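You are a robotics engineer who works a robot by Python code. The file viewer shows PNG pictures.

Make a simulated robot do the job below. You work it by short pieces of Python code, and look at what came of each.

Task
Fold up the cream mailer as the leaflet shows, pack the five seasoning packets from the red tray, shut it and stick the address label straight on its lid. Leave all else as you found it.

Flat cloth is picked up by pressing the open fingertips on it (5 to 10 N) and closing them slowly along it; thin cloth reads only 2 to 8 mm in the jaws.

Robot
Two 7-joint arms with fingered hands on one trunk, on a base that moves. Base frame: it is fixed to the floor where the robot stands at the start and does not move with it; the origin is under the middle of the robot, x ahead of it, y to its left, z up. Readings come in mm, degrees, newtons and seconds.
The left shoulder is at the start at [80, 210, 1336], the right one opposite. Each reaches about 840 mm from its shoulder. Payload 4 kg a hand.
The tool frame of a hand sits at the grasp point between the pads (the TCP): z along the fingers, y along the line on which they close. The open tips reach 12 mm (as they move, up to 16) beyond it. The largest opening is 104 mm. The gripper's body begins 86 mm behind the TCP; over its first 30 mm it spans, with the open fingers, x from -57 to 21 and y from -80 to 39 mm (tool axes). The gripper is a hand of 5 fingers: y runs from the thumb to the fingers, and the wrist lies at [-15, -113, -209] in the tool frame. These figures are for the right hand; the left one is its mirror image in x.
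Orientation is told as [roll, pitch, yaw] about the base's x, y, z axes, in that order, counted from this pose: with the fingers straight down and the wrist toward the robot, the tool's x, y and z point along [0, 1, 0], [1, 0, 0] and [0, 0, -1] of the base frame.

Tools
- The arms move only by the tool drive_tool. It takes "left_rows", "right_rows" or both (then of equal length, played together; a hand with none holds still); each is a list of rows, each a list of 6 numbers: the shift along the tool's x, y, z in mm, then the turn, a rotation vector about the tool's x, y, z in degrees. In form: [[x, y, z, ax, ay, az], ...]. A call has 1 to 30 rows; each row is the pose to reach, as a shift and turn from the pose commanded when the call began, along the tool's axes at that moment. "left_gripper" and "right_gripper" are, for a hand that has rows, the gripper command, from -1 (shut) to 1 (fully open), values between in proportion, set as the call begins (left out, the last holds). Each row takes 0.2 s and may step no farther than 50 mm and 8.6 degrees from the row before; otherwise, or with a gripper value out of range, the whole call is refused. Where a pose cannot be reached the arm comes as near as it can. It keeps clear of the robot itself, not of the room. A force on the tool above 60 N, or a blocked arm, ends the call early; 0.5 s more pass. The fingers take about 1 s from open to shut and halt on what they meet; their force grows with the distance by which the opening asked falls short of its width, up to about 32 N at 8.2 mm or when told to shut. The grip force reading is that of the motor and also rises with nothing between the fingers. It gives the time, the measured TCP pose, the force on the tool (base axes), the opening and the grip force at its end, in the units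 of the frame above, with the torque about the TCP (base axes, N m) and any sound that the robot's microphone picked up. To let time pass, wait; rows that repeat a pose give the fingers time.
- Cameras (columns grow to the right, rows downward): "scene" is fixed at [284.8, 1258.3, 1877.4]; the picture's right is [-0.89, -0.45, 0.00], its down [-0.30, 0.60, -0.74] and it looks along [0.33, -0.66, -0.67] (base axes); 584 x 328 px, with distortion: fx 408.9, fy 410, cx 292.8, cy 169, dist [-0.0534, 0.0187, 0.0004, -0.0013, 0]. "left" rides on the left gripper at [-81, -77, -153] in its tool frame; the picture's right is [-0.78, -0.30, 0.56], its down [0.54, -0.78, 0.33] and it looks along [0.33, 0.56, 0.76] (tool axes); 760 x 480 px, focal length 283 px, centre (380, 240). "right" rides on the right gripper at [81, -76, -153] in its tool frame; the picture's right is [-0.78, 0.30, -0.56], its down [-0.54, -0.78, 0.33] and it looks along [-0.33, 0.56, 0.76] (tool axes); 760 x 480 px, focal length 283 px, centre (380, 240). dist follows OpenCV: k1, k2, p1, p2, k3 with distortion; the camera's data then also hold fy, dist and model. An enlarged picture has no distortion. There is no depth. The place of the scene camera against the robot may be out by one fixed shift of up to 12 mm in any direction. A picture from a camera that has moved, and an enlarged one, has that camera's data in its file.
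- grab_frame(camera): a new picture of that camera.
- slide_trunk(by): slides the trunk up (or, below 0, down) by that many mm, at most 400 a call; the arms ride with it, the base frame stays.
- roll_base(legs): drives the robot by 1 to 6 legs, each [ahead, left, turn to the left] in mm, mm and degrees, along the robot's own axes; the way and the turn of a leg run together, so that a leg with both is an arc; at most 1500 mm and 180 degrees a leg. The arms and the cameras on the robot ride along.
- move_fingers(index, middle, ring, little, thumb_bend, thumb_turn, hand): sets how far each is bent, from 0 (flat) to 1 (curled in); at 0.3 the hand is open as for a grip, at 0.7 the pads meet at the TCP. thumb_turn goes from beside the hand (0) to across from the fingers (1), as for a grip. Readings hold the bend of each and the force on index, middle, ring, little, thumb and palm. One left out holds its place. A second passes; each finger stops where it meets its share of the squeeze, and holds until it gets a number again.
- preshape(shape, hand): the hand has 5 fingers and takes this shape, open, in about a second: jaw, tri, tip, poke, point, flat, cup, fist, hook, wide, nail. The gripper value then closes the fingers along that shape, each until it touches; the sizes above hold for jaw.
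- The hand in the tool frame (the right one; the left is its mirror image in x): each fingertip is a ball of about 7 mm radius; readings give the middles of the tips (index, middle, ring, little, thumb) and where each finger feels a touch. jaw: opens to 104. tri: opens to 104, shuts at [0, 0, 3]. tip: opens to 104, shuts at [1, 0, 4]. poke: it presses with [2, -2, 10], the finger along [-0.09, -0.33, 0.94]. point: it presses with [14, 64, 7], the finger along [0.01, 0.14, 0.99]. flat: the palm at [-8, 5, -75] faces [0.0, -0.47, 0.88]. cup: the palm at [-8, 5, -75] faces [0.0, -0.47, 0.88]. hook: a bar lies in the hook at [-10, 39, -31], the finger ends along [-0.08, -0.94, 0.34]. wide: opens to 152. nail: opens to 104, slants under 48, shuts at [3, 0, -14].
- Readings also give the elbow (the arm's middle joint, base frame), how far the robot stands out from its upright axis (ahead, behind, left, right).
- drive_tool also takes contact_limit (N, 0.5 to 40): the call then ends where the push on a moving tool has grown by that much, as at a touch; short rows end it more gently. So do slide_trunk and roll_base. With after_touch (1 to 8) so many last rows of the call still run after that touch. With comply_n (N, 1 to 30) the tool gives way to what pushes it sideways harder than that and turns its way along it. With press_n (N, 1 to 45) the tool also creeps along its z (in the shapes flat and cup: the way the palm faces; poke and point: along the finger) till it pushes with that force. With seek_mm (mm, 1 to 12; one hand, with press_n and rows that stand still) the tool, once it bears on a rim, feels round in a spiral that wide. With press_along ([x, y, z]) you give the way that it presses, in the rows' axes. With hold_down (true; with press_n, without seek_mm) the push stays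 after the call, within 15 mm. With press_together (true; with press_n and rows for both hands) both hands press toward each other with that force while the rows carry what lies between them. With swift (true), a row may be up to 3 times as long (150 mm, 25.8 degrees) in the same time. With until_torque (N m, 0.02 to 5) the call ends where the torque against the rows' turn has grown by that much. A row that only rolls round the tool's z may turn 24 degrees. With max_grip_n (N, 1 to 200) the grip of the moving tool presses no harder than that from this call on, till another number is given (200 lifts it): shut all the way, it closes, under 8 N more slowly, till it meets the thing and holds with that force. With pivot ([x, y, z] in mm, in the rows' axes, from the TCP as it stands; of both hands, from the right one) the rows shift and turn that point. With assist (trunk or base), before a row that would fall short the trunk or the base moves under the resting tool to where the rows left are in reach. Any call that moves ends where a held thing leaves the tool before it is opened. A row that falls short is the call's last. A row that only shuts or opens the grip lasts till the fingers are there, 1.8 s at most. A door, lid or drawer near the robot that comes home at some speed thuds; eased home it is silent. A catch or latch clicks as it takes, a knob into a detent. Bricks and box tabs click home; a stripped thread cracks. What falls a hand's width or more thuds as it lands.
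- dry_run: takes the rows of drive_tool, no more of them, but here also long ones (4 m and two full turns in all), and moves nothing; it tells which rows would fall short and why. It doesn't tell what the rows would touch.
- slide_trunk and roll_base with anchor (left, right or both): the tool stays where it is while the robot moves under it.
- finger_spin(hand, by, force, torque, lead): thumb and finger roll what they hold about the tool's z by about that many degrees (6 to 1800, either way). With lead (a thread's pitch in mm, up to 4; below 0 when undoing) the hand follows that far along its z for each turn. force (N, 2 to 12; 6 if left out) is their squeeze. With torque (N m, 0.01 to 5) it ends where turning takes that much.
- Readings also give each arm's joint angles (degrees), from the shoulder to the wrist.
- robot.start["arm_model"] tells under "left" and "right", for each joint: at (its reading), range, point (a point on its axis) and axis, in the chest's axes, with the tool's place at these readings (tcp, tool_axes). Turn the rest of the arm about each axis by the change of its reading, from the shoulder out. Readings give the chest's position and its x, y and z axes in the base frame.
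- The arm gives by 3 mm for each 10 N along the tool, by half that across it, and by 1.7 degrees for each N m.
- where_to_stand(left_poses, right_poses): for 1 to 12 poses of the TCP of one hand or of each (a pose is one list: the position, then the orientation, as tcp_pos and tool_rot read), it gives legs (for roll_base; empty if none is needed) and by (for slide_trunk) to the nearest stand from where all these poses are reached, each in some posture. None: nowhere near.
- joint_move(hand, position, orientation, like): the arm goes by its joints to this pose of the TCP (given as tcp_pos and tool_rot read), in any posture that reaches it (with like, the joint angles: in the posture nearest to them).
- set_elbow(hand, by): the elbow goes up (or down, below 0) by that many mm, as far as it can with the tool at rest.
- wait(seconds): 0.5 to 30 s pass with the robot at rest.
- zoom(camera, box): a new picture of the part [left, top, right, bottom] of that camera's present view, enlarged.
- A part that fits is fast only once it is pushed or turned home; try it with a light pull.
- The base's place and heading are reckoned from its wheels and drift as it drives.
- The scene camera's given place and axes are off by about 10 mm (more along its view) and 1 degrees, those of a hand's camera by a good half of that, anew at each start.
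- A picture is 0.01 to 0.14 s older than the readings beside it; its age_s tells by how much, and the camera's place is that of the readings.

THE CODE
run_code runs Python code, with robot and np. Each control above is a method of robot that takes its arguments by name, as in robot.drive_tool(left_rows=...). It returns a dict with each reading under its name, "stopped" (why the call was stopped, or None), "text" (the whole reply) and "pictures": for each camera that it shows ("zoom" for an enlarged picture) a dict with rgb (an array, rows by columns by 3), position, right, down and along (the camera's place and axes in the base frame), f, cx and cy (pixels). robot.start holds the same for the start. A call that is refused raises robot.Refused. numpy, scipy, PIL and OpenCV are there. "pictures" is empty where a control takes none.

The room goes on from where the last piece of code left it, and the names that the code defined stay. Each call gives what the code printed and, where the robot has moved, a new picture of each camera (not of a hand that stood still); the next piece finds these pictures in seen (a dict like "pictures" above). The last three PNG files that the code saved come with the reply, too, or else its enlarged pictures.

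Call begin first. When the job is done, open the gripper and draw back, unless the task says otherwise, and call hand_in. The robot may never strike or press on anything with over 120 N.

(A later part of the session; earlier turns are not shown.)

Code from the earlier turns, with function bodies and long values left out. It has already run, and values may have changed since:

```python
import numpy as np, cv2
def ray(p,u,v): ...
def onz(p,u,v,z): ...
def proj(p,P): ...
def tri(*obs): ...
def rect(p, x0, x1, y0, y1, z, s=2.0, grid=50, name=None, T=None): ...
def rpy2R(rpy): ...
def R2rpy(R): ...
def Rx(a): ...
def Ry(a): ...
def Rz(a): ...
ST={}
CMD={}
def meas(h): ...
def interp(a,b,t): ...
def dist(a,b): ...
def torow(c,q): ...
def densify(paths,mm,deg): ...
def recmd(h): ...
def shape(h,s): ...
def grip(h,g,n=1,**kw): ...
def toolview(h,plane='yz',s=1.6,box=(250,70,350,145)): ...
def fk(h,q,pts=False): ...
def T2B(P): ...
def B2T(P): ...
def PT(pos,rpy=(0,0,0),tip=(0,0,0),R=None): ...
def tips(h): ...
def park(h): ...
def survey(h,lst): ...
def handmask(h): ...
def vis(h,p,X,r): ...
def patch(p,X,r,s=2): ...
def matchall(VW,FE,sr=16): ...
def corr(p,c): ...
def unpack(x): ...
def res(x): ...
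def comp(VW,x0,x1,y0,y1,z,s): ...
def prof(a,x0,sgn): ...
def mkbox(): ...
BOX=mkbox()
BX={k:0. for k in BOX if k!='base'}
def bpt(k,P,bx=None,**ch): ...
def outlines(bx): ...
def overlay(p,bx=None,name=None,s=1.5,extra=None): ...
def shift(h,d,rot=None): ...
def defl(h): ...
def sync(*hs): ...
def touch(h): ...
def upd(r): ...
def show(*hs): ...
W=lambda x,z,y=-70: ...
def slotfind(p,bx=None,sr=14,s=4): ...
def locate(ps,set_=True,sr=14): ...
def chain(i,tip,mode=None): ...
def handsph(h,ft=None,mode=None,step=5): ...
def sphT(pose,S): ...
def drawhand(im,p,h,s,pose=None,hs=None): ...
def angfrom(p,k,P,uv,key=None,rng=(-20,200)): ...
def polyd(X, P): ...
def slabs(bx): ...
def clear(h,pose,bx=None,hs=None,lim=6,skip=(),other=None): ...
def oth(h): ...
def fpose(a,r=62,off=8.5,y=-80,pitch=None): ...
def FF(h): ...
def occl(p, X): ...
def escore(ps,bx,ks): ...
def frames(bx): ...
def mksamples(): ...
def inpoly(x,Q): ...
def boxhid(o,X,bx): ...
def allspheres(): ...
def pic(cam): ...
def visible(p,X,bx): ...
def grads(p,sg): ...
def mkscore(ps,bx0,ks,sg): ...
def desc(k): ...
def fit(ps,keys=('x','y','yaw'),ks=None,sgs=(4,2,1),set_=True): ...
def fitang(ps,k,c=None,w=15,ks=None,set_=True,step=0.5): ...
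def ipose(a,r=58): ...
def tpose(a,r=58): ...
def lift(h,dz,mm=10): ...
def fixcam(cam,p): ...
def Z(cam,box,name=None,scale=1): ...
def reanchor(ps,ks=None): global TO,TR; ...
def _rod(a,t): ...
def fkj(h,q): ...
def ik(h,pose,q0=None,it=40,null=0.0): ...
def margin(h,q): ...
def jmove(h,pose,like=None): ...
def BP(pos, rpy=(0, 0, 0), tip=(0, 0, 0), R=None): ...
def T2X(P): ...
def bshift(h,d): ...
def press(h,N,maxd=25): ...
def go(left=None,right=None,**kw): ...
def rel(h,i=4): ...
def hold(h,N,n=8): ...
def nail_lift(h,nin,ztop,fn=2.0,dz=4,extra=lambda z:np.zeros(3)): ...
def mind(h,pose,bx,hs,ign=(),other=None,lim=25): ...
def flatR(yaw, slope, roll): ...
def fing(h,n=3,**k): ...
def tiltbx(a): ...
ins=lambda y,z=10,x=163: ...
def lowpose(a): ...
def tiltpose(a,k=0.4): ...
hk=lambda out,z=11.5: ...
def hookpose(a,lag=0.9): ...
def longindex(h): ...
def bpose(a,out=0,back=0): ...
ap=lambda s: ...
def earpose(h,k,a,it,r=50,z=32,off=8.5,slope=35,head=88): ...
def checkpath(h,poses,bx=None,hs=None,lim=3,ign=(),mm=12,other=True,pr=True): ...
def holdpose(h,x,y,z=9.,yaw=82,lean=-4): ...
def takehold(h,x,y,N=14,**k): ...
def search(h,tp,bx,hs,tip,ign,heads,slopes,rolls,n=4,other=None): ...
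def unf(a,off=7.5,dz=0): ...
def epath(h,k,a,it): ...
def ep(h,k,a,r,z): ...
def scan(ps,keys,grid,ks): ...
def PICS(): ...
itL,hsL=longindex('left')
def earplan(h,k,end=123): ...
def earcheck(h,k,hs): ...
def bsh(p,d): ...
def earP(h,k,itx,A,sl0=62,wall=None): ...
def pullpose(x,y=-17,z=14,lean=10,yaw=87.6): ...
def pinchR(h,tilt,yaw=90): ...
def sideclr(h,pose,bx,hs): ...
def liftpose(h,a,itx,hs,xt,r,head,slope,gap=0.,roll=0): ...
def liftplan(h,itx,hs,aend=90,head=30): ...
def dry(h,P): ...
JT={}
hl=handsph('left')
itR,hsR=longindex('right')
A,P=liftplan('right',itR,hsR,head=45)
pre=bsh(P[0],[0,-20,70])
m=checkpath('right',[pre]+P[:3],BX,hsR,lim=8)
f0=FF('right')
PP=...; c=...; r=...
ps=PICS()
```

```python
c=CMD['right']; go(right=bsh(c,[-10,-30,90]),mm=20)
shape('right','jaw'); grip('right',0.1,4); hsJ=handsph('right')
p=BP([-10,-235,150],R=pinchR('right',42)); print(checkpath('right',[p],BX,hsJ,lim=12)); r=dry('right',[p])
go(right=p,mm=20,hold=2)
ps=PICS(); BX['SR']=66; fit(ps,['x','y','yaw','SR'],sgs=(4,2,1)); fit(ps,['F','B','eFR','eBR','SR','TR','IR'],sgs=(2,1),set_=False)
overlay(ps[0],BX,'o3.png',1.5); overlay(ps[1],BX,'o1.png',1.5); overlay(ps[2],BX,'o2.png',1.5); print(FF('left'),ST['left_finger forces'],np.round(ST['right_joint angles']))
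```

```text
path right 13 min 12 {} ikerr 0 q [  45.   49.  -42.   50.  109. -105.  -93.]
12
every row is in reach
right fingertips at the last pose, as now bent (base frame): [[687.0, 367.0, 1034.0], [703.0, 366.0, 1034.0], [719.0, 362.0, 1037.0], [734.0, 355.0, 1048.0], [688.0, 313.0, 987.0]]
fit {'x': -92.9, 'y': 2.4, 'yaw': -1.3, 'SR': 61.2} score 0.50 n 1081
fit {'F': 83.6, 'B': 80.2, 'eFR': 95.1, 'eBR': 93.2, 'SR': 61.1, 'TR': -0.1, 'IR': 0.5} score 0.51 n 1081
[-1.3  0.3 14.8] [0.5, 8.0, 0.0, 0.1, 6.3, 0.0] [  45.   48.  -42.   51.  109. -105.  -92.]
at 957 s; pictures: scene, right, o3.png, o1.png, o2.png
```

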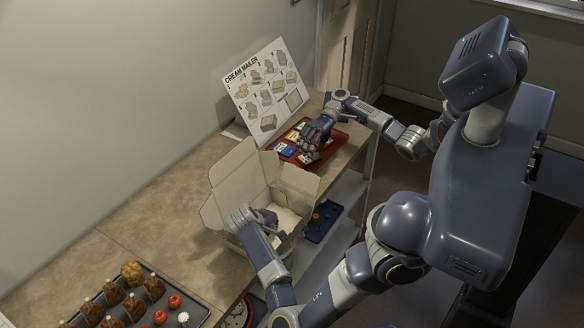

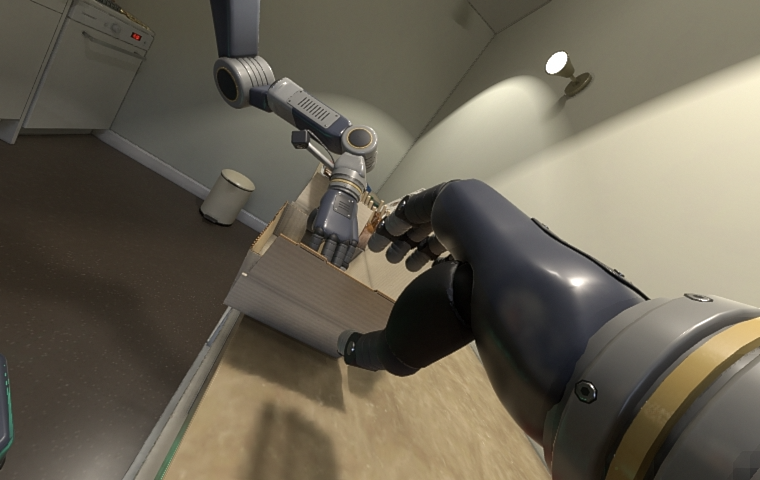

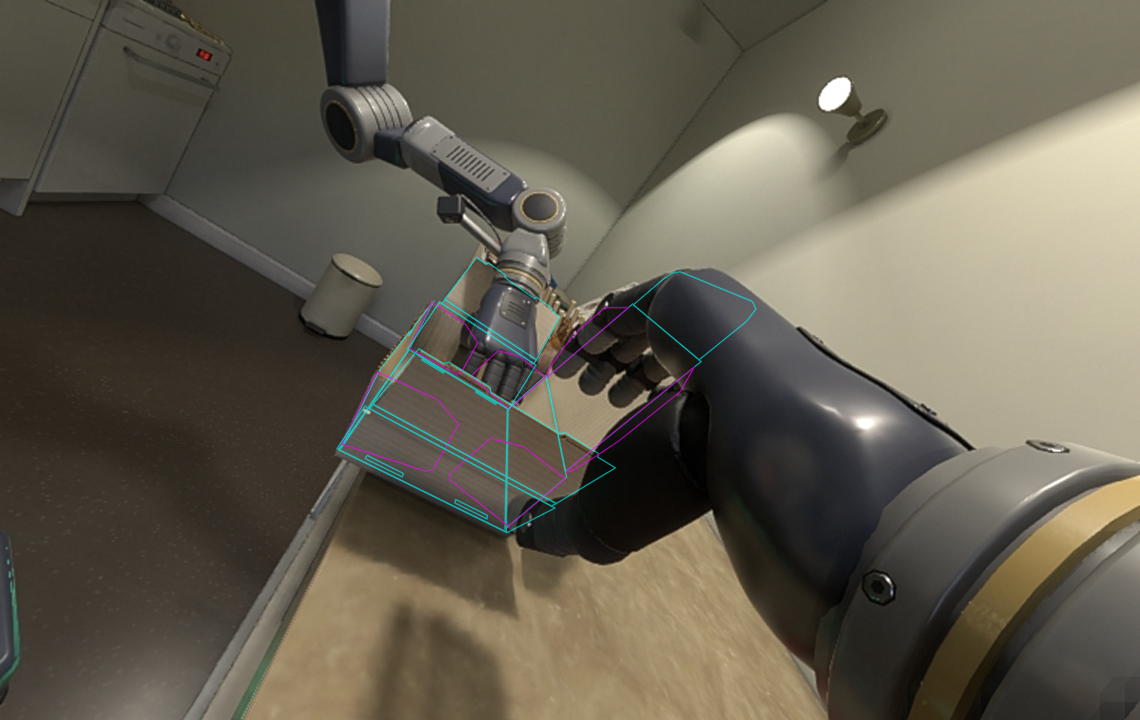

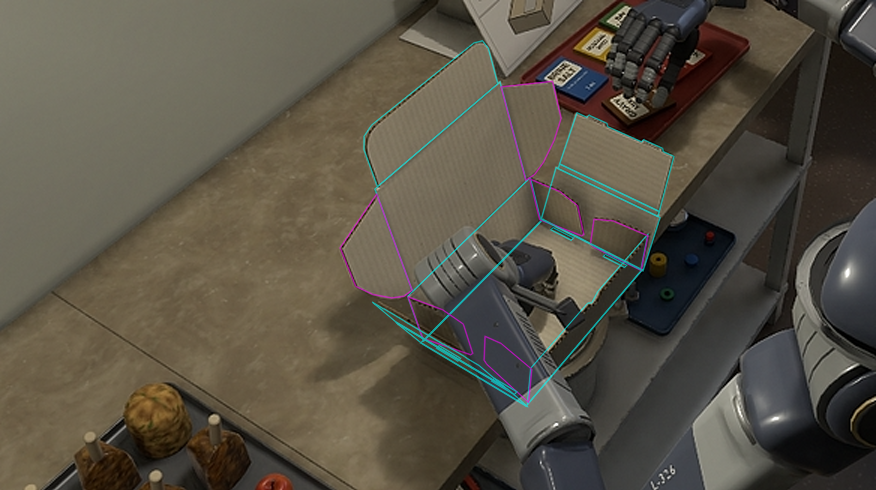

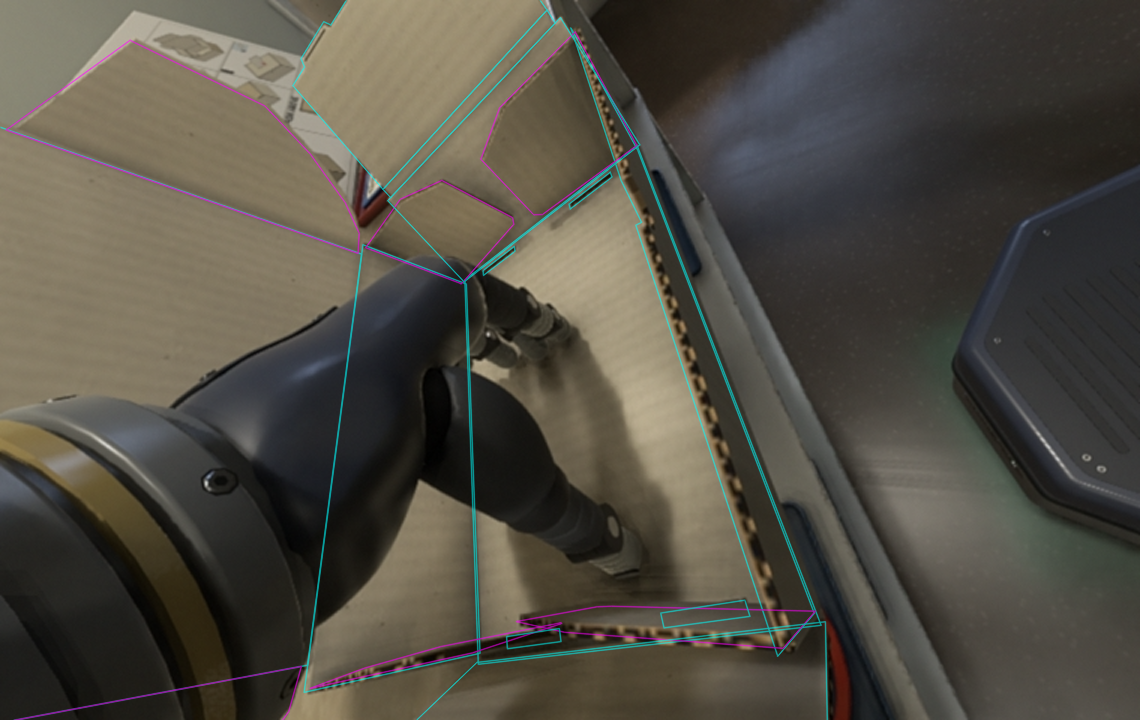

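```python
def jawft(h,sep):
    ft=np.array([[6,sep/2,4.2],[-11,sep/2-.4,4.1],[-27,sep/2+1.2,.2],[-42.5,sep/2+3,-11.5],[0,-sep/2,3.]])
    if h=='left': ft[:,0]*=-1
    return ft
def g4sep(sep): return float(np.clip((sep-14)/52-1,-1,1))
def rollbx(h,a,phi):
    S='L' if h=='left' else 'R'; T=min(phi*.53,90); return dict(BX,**{'S'+S:a,'T'+S:T,'I'+S:phi-T})
def rollpose(h,a,phi,r=51,sep=None,tilt=None,xf=-4,du=0,gap=0):
    s=1 if h=='left' else -1; S='L' if s>0 else 'R'; bx=rollbx(h,a,phi)
    f=T2X(bpt('I'+S,[xf,s*(193+r),-7.9-gap],bx))
    tau=np.interp(phi,[60,90,120,150,165],[42,29,15,3,0]) if tilt is None else tilt
    if sep is None: sep=(123.4+du-s*f[1])/np.cos(np.radians(tau))
    ft=jawft(h,sep); tip=(ft[0]+ft[1])/2
    return BP(f,R=pinchR(h,tau),tip=tip),sep,bx
h='right'; ot=oth(h); q=None
for a,phi,sep in [(61,0,70),(70,10,70),(80,15,70),(90,20,70),(90,40,70),(90,60,None),(90,75,None),(90,90,None),(90,105,None),(90,120,None),(90,135,None),(90,150,None),(90,165,None),(90,180,None)]:
    p,sp,bx=rollpose(h,a,phi,sep=sep); hs=handsph(h,jawft(h,sp)); q,e=ik(h,p,q)
    th=T2X(B2T(p[0]+p[1]@jawft(h,sp)[4]))
    c=clear(h,p,bx,hs,lim=6,other=ot); cl={k:v for k,v in clear('left',meas('left'),bx,lim=10).items() if k[1] in('IR','TR','SR')}
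    print(a,phi,round(sp,1),th.round(),c,cl,e,round(margin(h,q)))
```

```text
61 0 70 [  -7. -237.   64.] {('lt2', 'IR'): -0.2, ('md2', 'IR'): -7.3, ('ix1', 'IR'): -1.7, ('md1', 'IR'): -7.3, ('rg1', 'IR'): -4.5, ('rg2', 'IR'): -5.1, ('ix2', 'IR'): -1.8} {} 0.1 15
70 10 70 [  -7. -210.   77.] {('lt2', 'IR'): 5.0, ('md2', 'IR'): -4.2, ('ix1', 'IR'): 4.8, ('md1', 'IR'): -4.2, ('rg1', 'IR'): 1.6, ('rg2', 'IR'): 0.3, ('ix2', 'IR'): -0.8} {} 0.0 18
80 15 70 [  -7. -183.   83.] {('md2', 'IR'): -0.4, ('rg2', 'IR'): 1.3, ('md1', 'IR'): 0.7, ('ix2', 'IR'): -0.8} {} 0.0 21
90 20 70 [  -7. -156.   83.] {('md2', 'IR'): -0.5, ('rg2', 'IR'): 2.2, ('md1', 'IR'): 5.5, ('ix2', 'IR'): -0.7} {} 0.0 25
90 40 70 [  -6. -139.   76.] {('md2', 'IR'): -0.5, ('rg2', 'IR'): 3.1, ('ix2', 'IR'): -0.7} {} 0.0 27
90 60 69.8 [  -7. -124.   63.] {('th2', 'SR'): 0.8, ('th2', 'TR'): 4.3, ('md2', 'IR'): -0.6, ('rg2', 'IR'): 3.6, ('ix2', 'IR'): -0.6} {} 0.0 29
90 75 73.0 [  -7. -124.   56.] {('th2', 'SR'): 0.7, ('md2', 'IR'): -0.6, ('rg2', 'IR'): 3.6, ('ix2', 'IR'): -0.6} {} 0.0 32
90 90 72.8 [  -7. -124.   49.] {('th2', 'SR'): 0.5, ('md2', 'IR'): -0.7, ('rg2', 'IR'): 3.5, ('ix2', 'IR'): -0.5} {} 0.0 34
90 105 69.3 [  -7. -124.   44.] {('th2', 'SR'): 0.4, ('md2', 'IR'): -0.7, ('rg2', 'IR'): 3.4, ('ix2', 'IR'): -0.5} {('md1', 'IR'): 5.6, ('md0', 'IR'): 5.6} 0.0 36
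90 120 63.5 [  -7. -124.   40.] {('th2', 'SR'): 0.3, ('md2', 'IR'): -0.7, ('rg2', 'IR'): 3.2, ('ix2', 'IR'): -0.5} {} 0.0 37
90 135 55.8 [  -7. -123.   35.] {('th2', 'SR'): 0.1, ('md2', 'IR'): -0.7, ('rg2', 'IR'): 2.9, ('ix2', 'IR'): -0.5, ('md2', 'other'): 4.9, ('md1', 'other'): 4.9} {} 0.0 37
90 150 45.9 [  -7. -123.   31.] {('th2', 'SR'): 0.0, ('md2', 'IR'): -0.8, ('rg2', 'IR'): 2.4, ('ix2', 'IR'): -0.4} {} 0.0 37
90 165 34.4 [  -7. -123.   26.] {('th2', 'SR'): -0.0, ('md2', 'IR'): -0.8, ('rg2', 'IR'): 1.8, ('ix2', 'IR'): -0.4} {} 0.0 37
90 180 21.5 [  -7. -123.   22.] {('md2', 'eFR'): 3.9, ('ix2', 'eFR'): -3.3, ('ix1', 'eFR'): 4.2, ('lt2', 'eBR'): 3.6, ('lt0', 'eBR'): 3.6, ('md2', 'eBR'): -0.4, ('lt1', 'eBR'): 3.6, ('rg2', 'eBR'): 1.4, ('md2', 'SR'): 5.6, ('th2', 'SR'): -0.0, ('lt0', 'TR'): 2.9, ('lt1', 'TR'): 2.9, ('lt2', 'IR'): 2.6, ('lt0', 'IR'): 2.9, ('md2', 'IR'): -0.8, ('lt1', 'IR'): 2.6, ('rg2', 'IR'): 0.8, ('ix2', 'IR'): -0.4} {} 0.1 37
at 957 s; pictures: none, as the robot has not moved
```

```python
recmd('left'); lift('left',12,4); grip('left',0.1,3); ft=np.array(ST['left_fingertips']); print(ft)
p=holdpose('left',-12,40,14); print(checkpath('left',[p],BX,lim=10,ign=[('*','base'),('*','table')]))
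go(left=p,mm=6,hold=1); go(left=[CMD['left']]*10,press_n=20); go(left=CMD['left'],hold=2); print(FF('left'),ST['left_finger forces'])
ps=PICS(); fit(ps,['x','y','yaw','SR'],sgs=(2,1))
ot=oth('right')
for phi in(95,105,115,135):
    p,sp,bx=rollpose('right',90,phi); print({k:v for k,v in clear('left',meas('left'),bx,lim=25).items() if k[1]=='IR'},{k:v for k,v in clear('right',p,bx,handsph('right',jawft('right',sp)),lim=20,other=ot).items() if k[1]=='other'})
Z('left',[330,0,630,200],'z.png',4)
```

```text
>> stopped in row 3 (left hand): the held thing left the tool; the commanded pose is now the measured one
[[ -6.3  48.    5.9]
 [ 11.3  49.3   4.1]
 [ 27.4  49.9   0.6]
 [ 42.3  48.3 -15. ]
 [  0.1 -50.4   3.6]]
path left 1 min 4.5 {('th0', 'eFL'): (9.6, 0), ('th2', 'eFL'): (4.5, 0), ('th1', 'eFL'): (4.5, 0)} ikerr 0 q [ 37.  40. -67.  78.  66. -71. -60.]
4.5
  !off left [6.  0.2]
[-2.6  1.4 19.5] [5.4, 1.2, 0.0, 0.0, 13.4, 0.0]
fit {'x': -91.8, 'y': 2.6, 'yaw': -1.5, 'SR': 61.4} score 0.50 n 1110
{('rg0', 'IR'): 22.6, ('md1', 'IR'): 19.5, ('rg1', 'IR'): 22.6, ('md0', 'IR'): 19.5} {}
{('rg0', 'IR'): 22.5, ('md1', 'IR'): 16.2, ('rg1', 'IR'): 22.1, ('md0', 'IR'): 16.2} {}
{('md1', 'IR'): 20.3, ('rg1', 'IR'): 25.0, ('md0', 'IR'): 20.4} {('md2', 'other'): 17.7, ('md1', 'other'): 18.0}
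{} {('md2', 'other'): 15.0, ('md1', 'other'): 15.0}
at 965 s; pictures: scene, left
```

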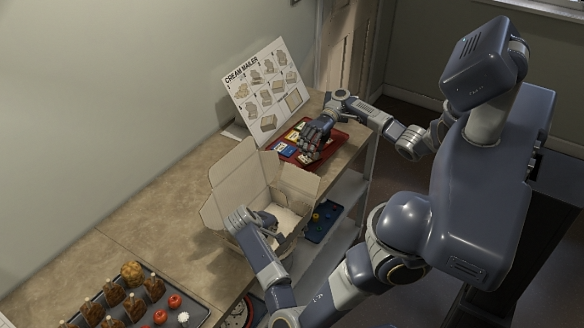

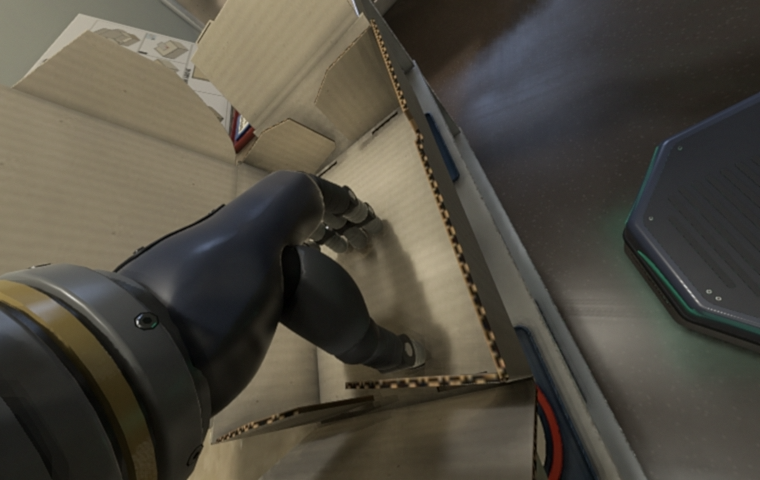

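```python
h='right'; SEP=71.5; grip(h,g4sep(SEP),3); print(ST['right_fingertips']); hsJ=handsph(h)
p0=rollpose(h,61,0,r=55,sep=SEP,gap=16)[0]
steps=[(61,0,55,6),(70,8,54,2),(80,14,53,0),(90,20,52,0),(90,32,51,0),(90,45,51,0),(90,60,51,0),(90,75,51,0),(90,88,51,0),(90,100,51,0)]
P=[rollpose(h,a,phi,r=r,sep=SEP,gap=g)[0] for a,phi,r,g in steps]
m=checkpath(h,[bsh(p0,[0,-10,20]),p0],BX,hsJ,lim=10); r=dry(h,[p0]+P)
if m>4 and 'would fall short' not in r['text']:
    go(right=[bsh(p0,[0,-10,20]),p0],mm=15,hold=2); f0=FF(h)
    r=go(right=P[:6],mm=8,hold=0); print(r['stopped'],FF(h)-f0,ST['right_finger forces'])
    r=go(right=P[6:],mm=7,deg=4,hold=1); print(r['stopped'],FF(h)-f0,ST['right_finger forces'],ST['right_fingertips'])
    ps=PICS(); bx=rollbx(h,90,100); overlay(ps[0],bx,'o3.png',1.5); overlay(ps[1],bx,'o1.png',1.5); overlay(ps[2],bx,'o2.png',1.5)
```

```text
[[6.3, 36.2, 4.1], [-10.8, 36.4, 4.0], [-27.6, 35.4, 0.2], [-42.5, 37.6, -12.0], [-0.2, -35.9, 2.9]]
path right 6 min 6.4 {('md2', 'IR'): (6.4, 5), ('md1', 'IR'): (6.4, 5)} ikerr 0.2 q [  44.   44.  -44.   45.  105. -101. -102.]
every row is in reach
right fingertips at the last pose, as now bent (base frame): [[698.0, 519.0, 938.0], [715.0, 518.0, 938.0], [731.0, 514.0, 942.0], [745.0, 509.0, 953.0], [697.0, 453.0, 909.0]]
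  !off right [4.9 0.7]
None [-0.3 -2.7 -0.1] [1.5, 0.2, 0.1, 0.0, 0.0, 0.0]
None [-0.4 -1.4  3.8] [0.1, 3.2, 0.1, 0.1, 0.8, 0.1] [[6.2, 36.2, 2.7], [-10.8, 36.4, 4.0], [-27.6, 35.4, 0.2], [-42.5, 37.6, -12.0], [0.1, -36.6, 3.1]]
at 976 s; pictures: scene, right, o3.png, o1.png, o2.png
```

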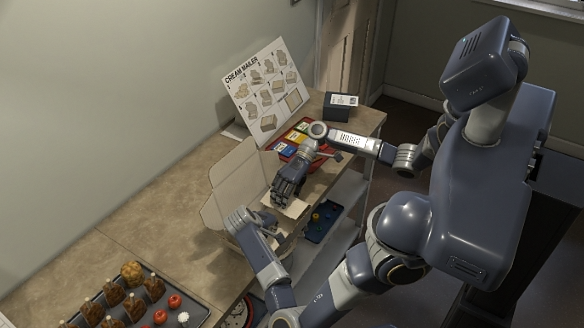

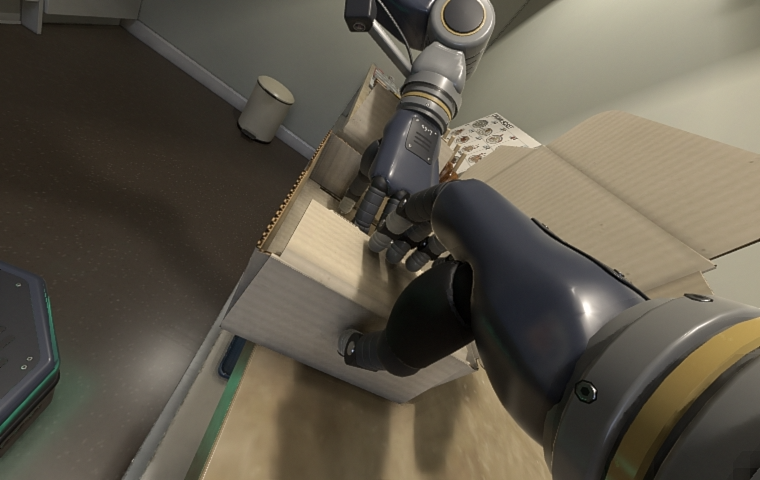

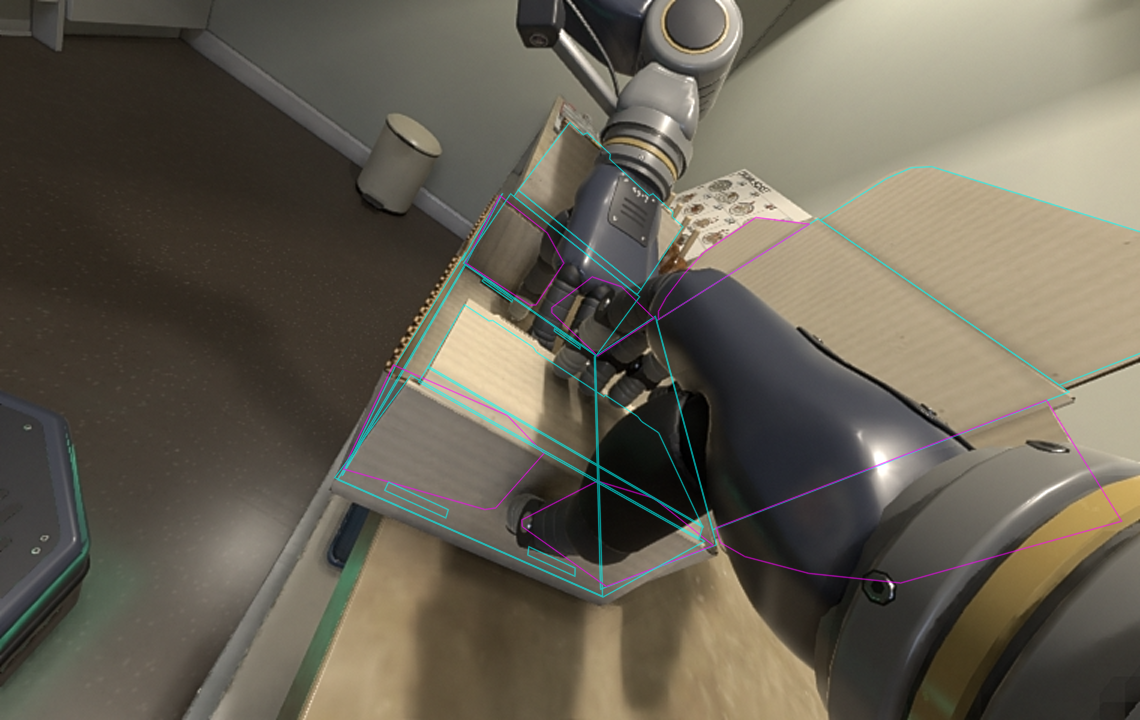

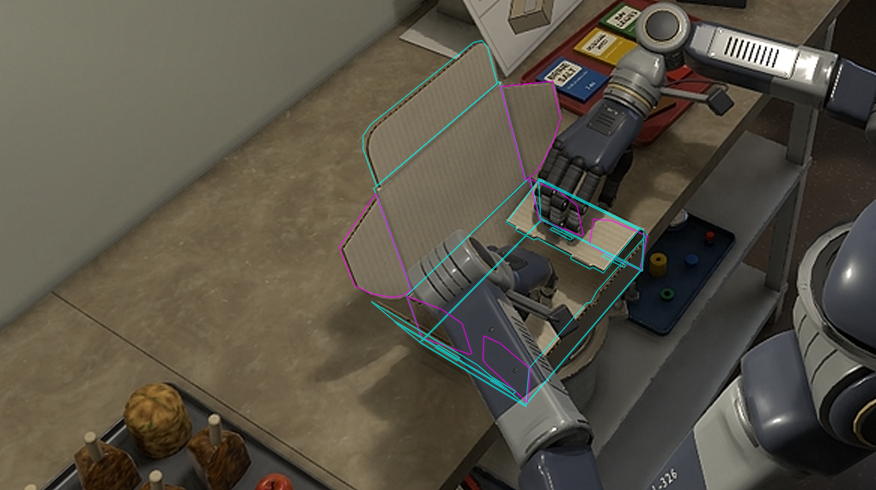

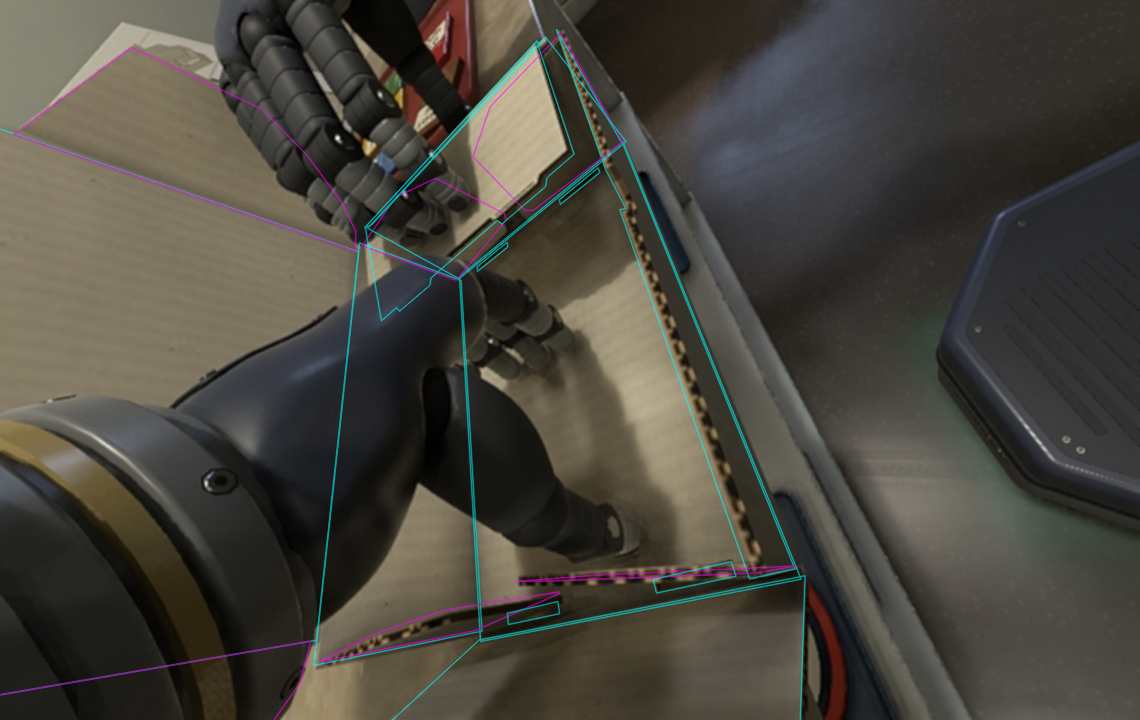

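```python
def rollstep(h,phi,du=0.8,r=51,n=2,dsep=0,**kw):
    p,sp,bx=rollpose(h,90,phi,r=r,du=du)
    rr=go(**{h:p,h+'_gripper':g4sep(sp+dsep)},mm=4,deg=3,hold=n,**kw); ft=np.array(ST[h+'_fingertips'])
    print(phi,round(sp,1),rr['stopped'],'F',(FF(h)-f0).round(1),ST[h+'_finger forces'],'sep',round(ft[1,1]-ft[4,1],1)); return rr
for phi in(114,126,137,147,155):
    rr=rollstep(h,phi,n=1)
    if rr['stopped'] or max(ST[h+'_finger forces'])>15: break
ps=PICS(); bx=rollbx(h,90,155); overlay(ps[0],bx,'o3.png',1.5); overlay(ps[2],bx,'o2.png',1.5); Z('left',[230,0,480,200],'z.png',4)
```

```text
!off right [5.7 0.4]
114 67.0 None F [-0.6 -3.   5.5] [1.8, 1.6, 0.0, 0.0, 2.1, 0.1] sep 69.3
  !off right [4.1 0.1]
126 61.5 None F [ 0.6 -3.4  5. ] [2.2, 0.5, 0.3, 0.0, 4.3, 0.0] sep 62.2
  !off right [6.  0.2]
137 55.4 None F [ 0.1 -1.4  6.5] [3.7, 1.4, 0.5, 0.0, 3.9, 0.0] sep 58.9
  !off right [8.  0.7]
147 48.9 None F [-1.1  0.9 13.1] [5.4, 2.8, 2.2, 0.0, 2.8, 0.0] sep 57.1
  !off right [11.2  1.3]
155 43.1 None F [ 0.1  3.3 17.8] [7.4, 5.2, 2.9, 0.1, 2.5, 0.1] sep 58.0
at 980 s; pictures: scene, right, o3.png, o2.png
```

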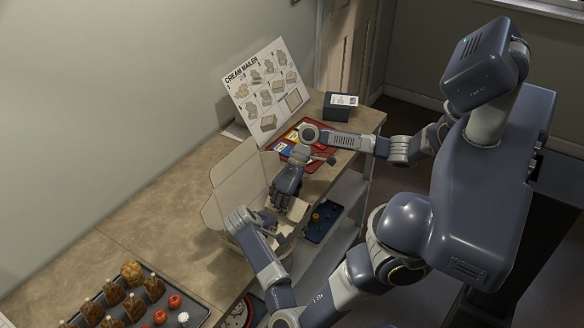

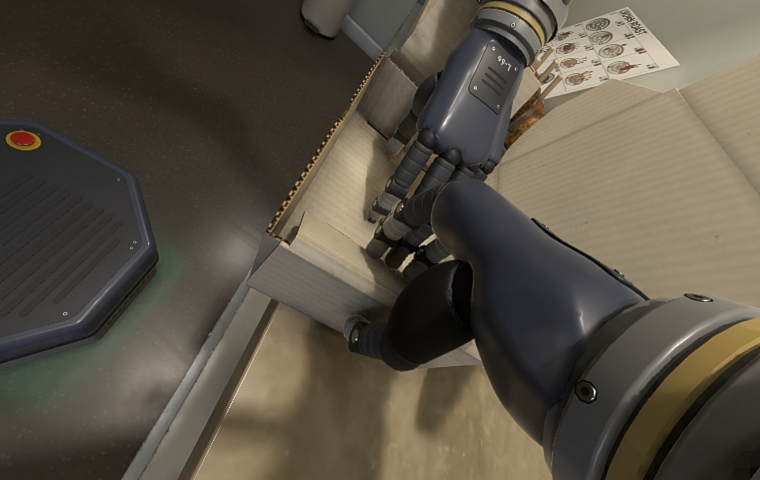

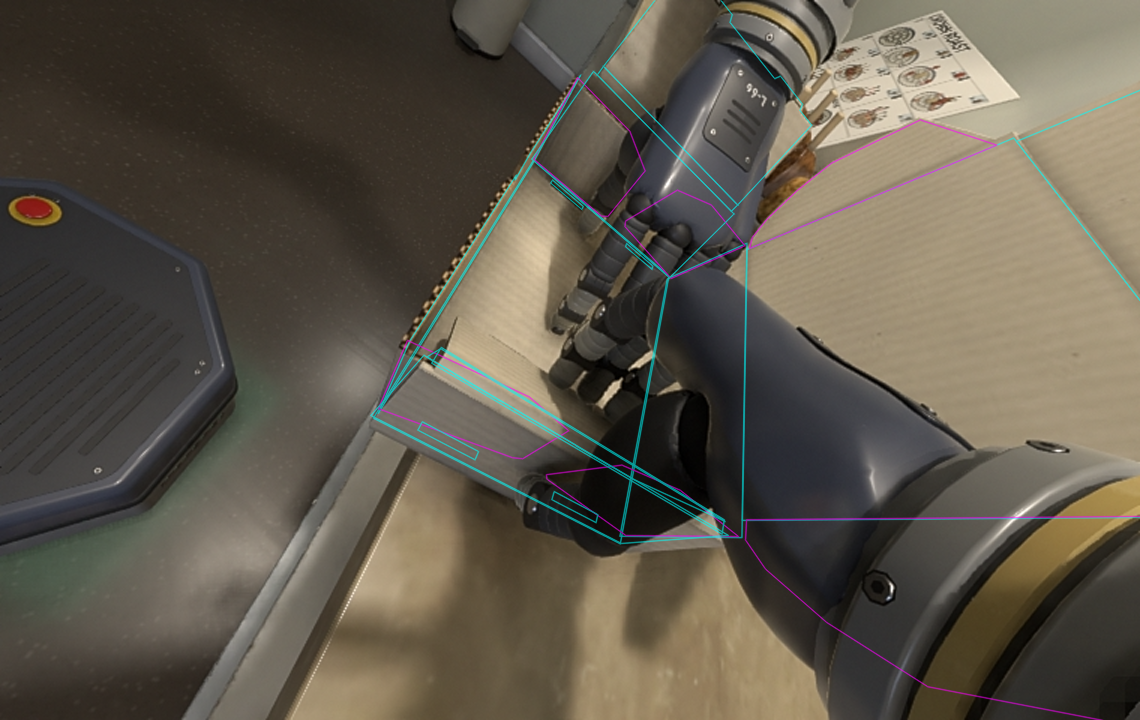

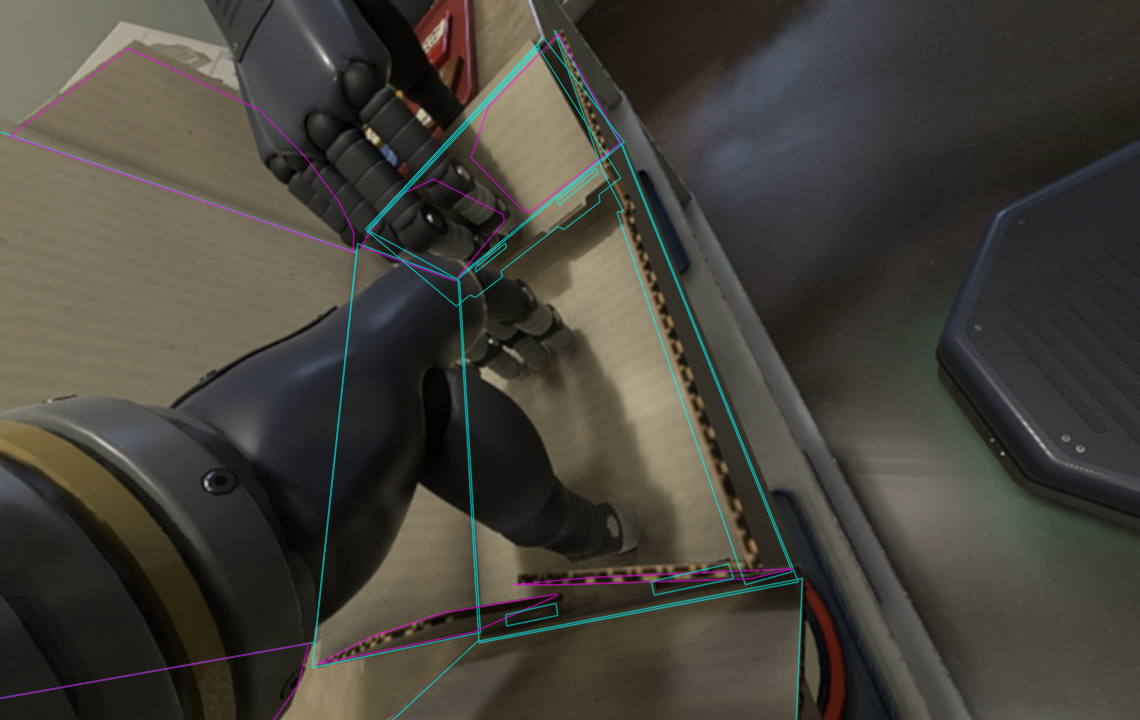

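```python
upd(robot.wait(seconds=.5)); print(FF(h)-f0,ST[h+'_finger forces'],ST[h+'_fingertips']); print([T2X(B2T(meas(h)[0]+meas(h)[1]@np.array(t))).round(1).tolist() for t in ST[h+'_fingertips']])
ps=PICS(); b=fit(ps,['F','B','SR','TR','IR'],sgs=(2,1),set_=False) if False else None
Z('left',[230,0,450,220],'z1.png',4); Z('right',[230,170,500,390],'z2.png',4); Z('scene',[240,160,340,240],'z3.png',8)
```

```text
[-0.3  2.7 16.5] [7.2, 5.5, 2.9, 0.1, 2.5, 0.1] [[6.2, 29.2, 3.7], [-10.7, 31.1, 3.4], [-26.9, 26.5, 0.4], [-43.5, 26.7, -12.0], [-0.2, -26.9, 2.8]]
[[-12.8, -68.5, 40.9], [4.0, -66.6, 41.5], [20.2, -71.3, 44.5], [36.7, -71.8, 57.1], [-6.3, -124.6, 38.9]]
at 981 s; pictures: scene
```

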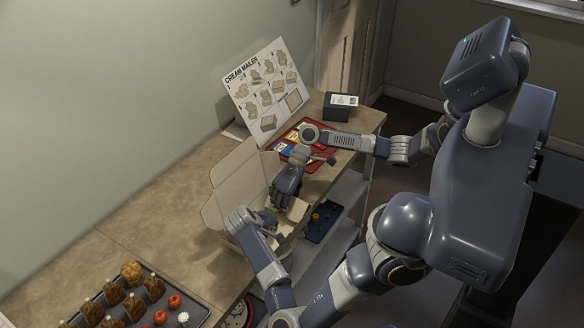

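View z1.png

```text
The path z1.png is not an absolute path, it should start with `/`. Maybe you meant /z1.png?
```

```python
from PIL import Image
def ZZ(cam,box,name,s=1.5):
    r=robot.zoom(camera=cam,box=box); im=Image.fromarray(r['pictures']['zoom']['rgb']); im=im.resize((int(im.width*s),int(im.height*s)),Image.LANCZOS); im.save(name)
ZZ('left',[230,0,450,220],'z1.png',1.6); ZZ('right',[230,170,500,390],'z2.png',1.6); ZZ('scene',[250,170,330,240],'z3.png',2)
```

```text
at 981 s; pictures: z1.png, z2.png, z3.png
```

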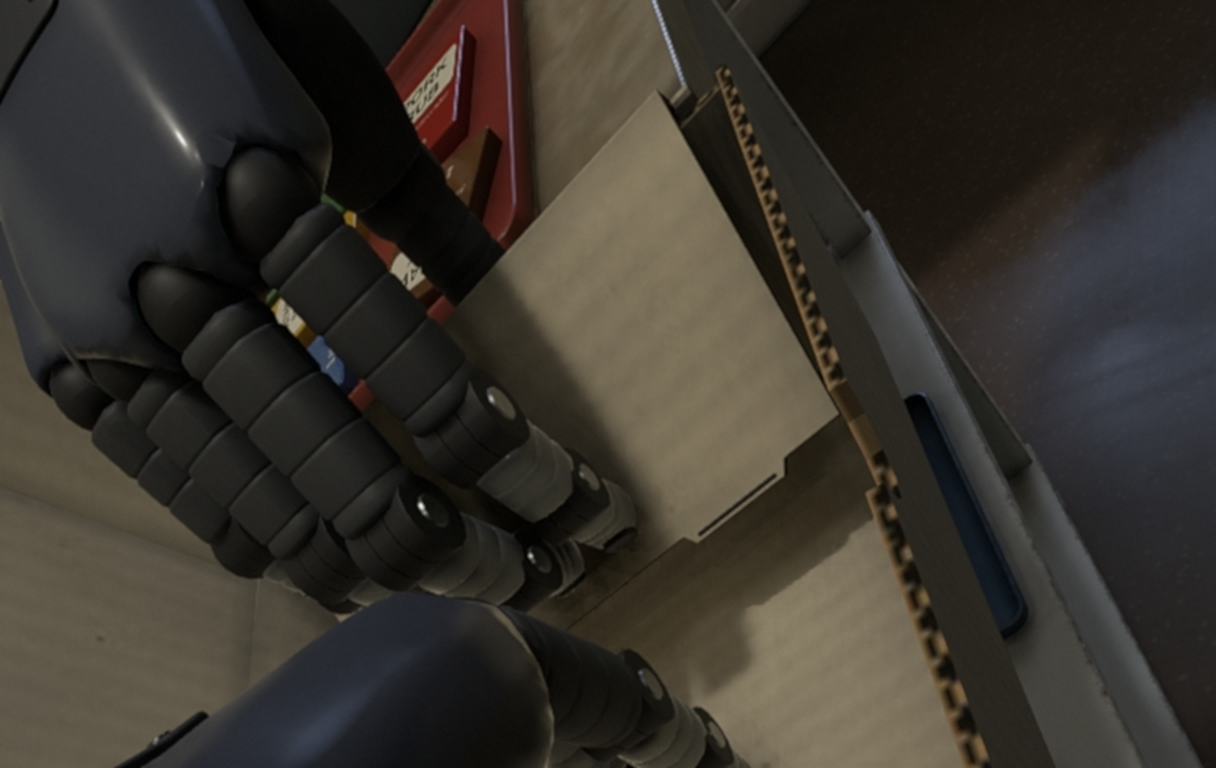

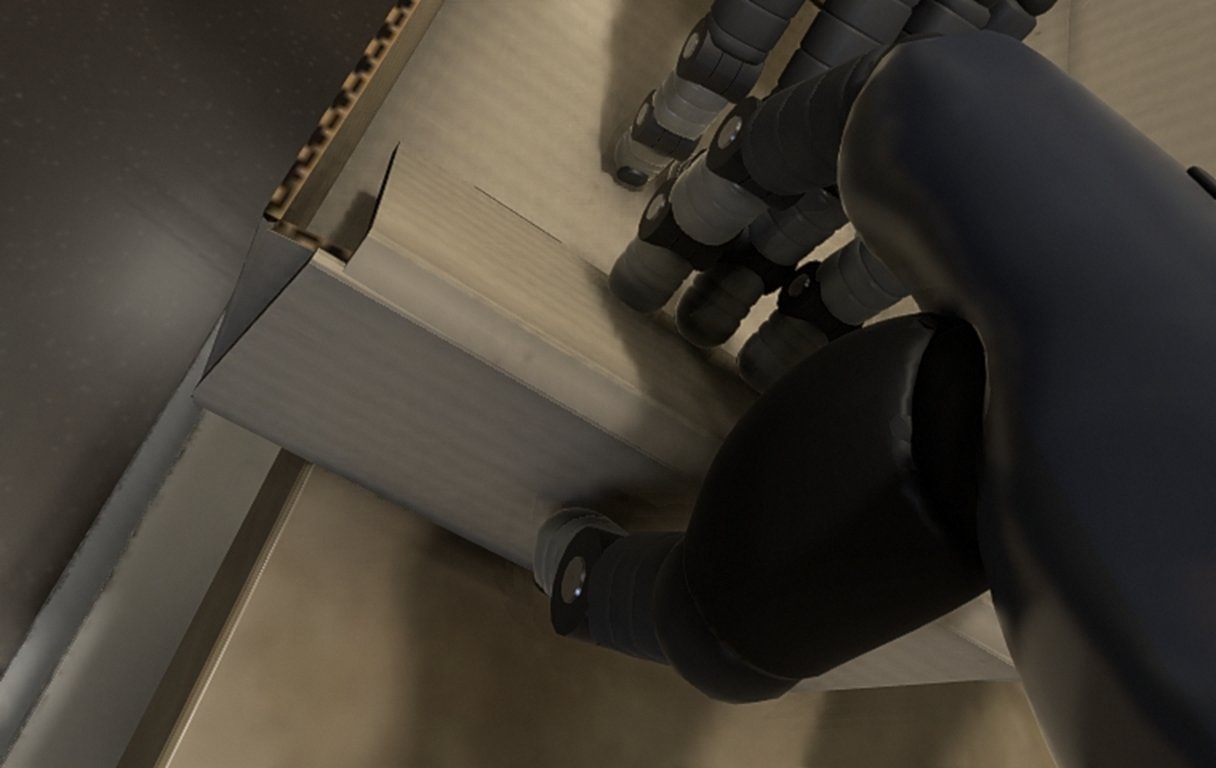

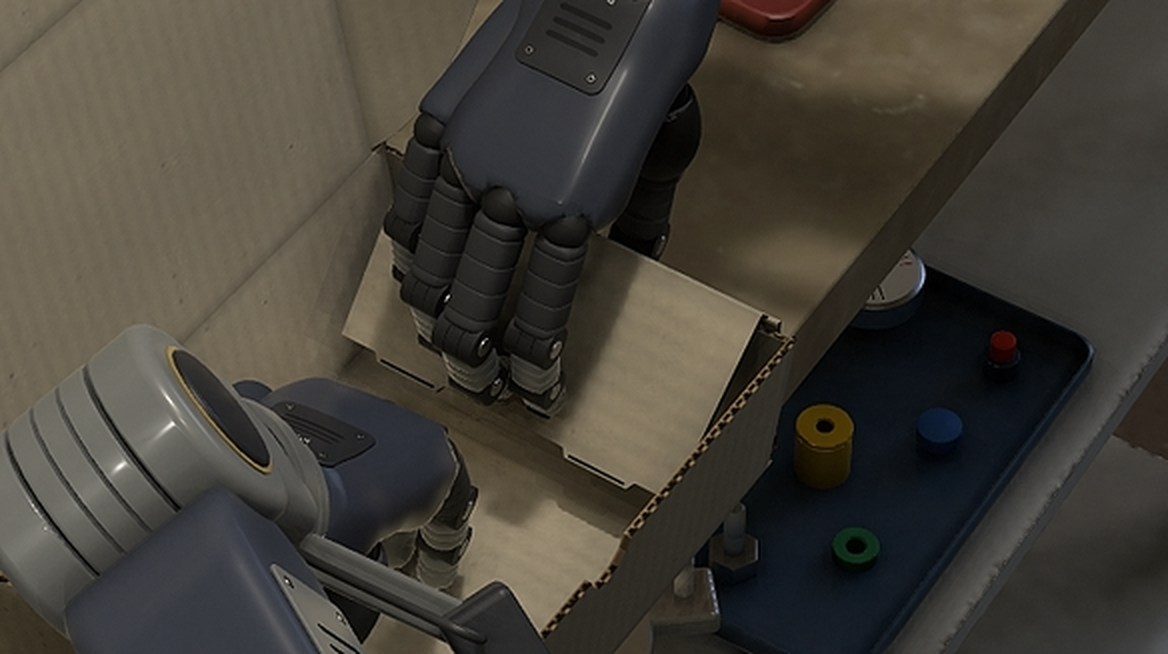

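```python
ps=PICS(); sv=dict(BX); BX.update(rollbx(h,90,135))
b=fit(ps,['x','y','yaw','F','B','SR','TR','IR'],sgs=(3,2,1),set_=False); 
z=[Z('left',[230,0,450,220]),Z('right',[230,170,500,390]),Z('scene',[250,170,330,240])]
BX.update(b); b=fit(z,['F','B','SR','TR','IR'],sgs=(4,2),set_=False)
rr=rollstep(h,128,n=3)
overlay(z[0],b,'z1.png',1.5);overlay(z[1],b,'z2.png',1.5);overlay(z[2],b,'z3.png',2)
print(BOX['eFR'],BOX['TR'],BOX['IR'])
```

```text
fit {'x': -91.9, 'y': -0.7, 'yaw': -1.0, 'F': 83.6, 'B': 80.6, 'SR': 89.0, 'TR': 69.4, 'IR': 63.6} score 0.46 n 908
fit {'F': 83.3, 'B': 84.4, 'SR': 89.9, 'TR': 59.0, 'IR': 74.4} score 0.42 n 457
128 60.5 None F [-0.3 -0.9 -0.3] [0.5, 0.8, 0.0, 0.0, 1.8, 0.0] sep 59.4
('F', (0, -112.5), (-1, 0), [(-77.5, -112.5), (-77.5, -178), (-81, -182), (-127, -182), (-140, -158), (-143, -112.5)]) ('SR', (0, -186.6), (-1, 0), [(-72, -186.6), (-72, -193), (72, -193), (72, -186.6)]) ('TR', (0, -193), (-1, 0), [(-72, -193), (-68.5, -262.6), (-54, -262.6), (-52, -266), (-26, -266), (-24, -262.6), (24, -262.6), (26, -266), (52, -266), (54, -262.6), (68.5, -262.6), (72, -193)])
at 983 s; pictures: scene, right, z1.png, z2.png, z3.png
```

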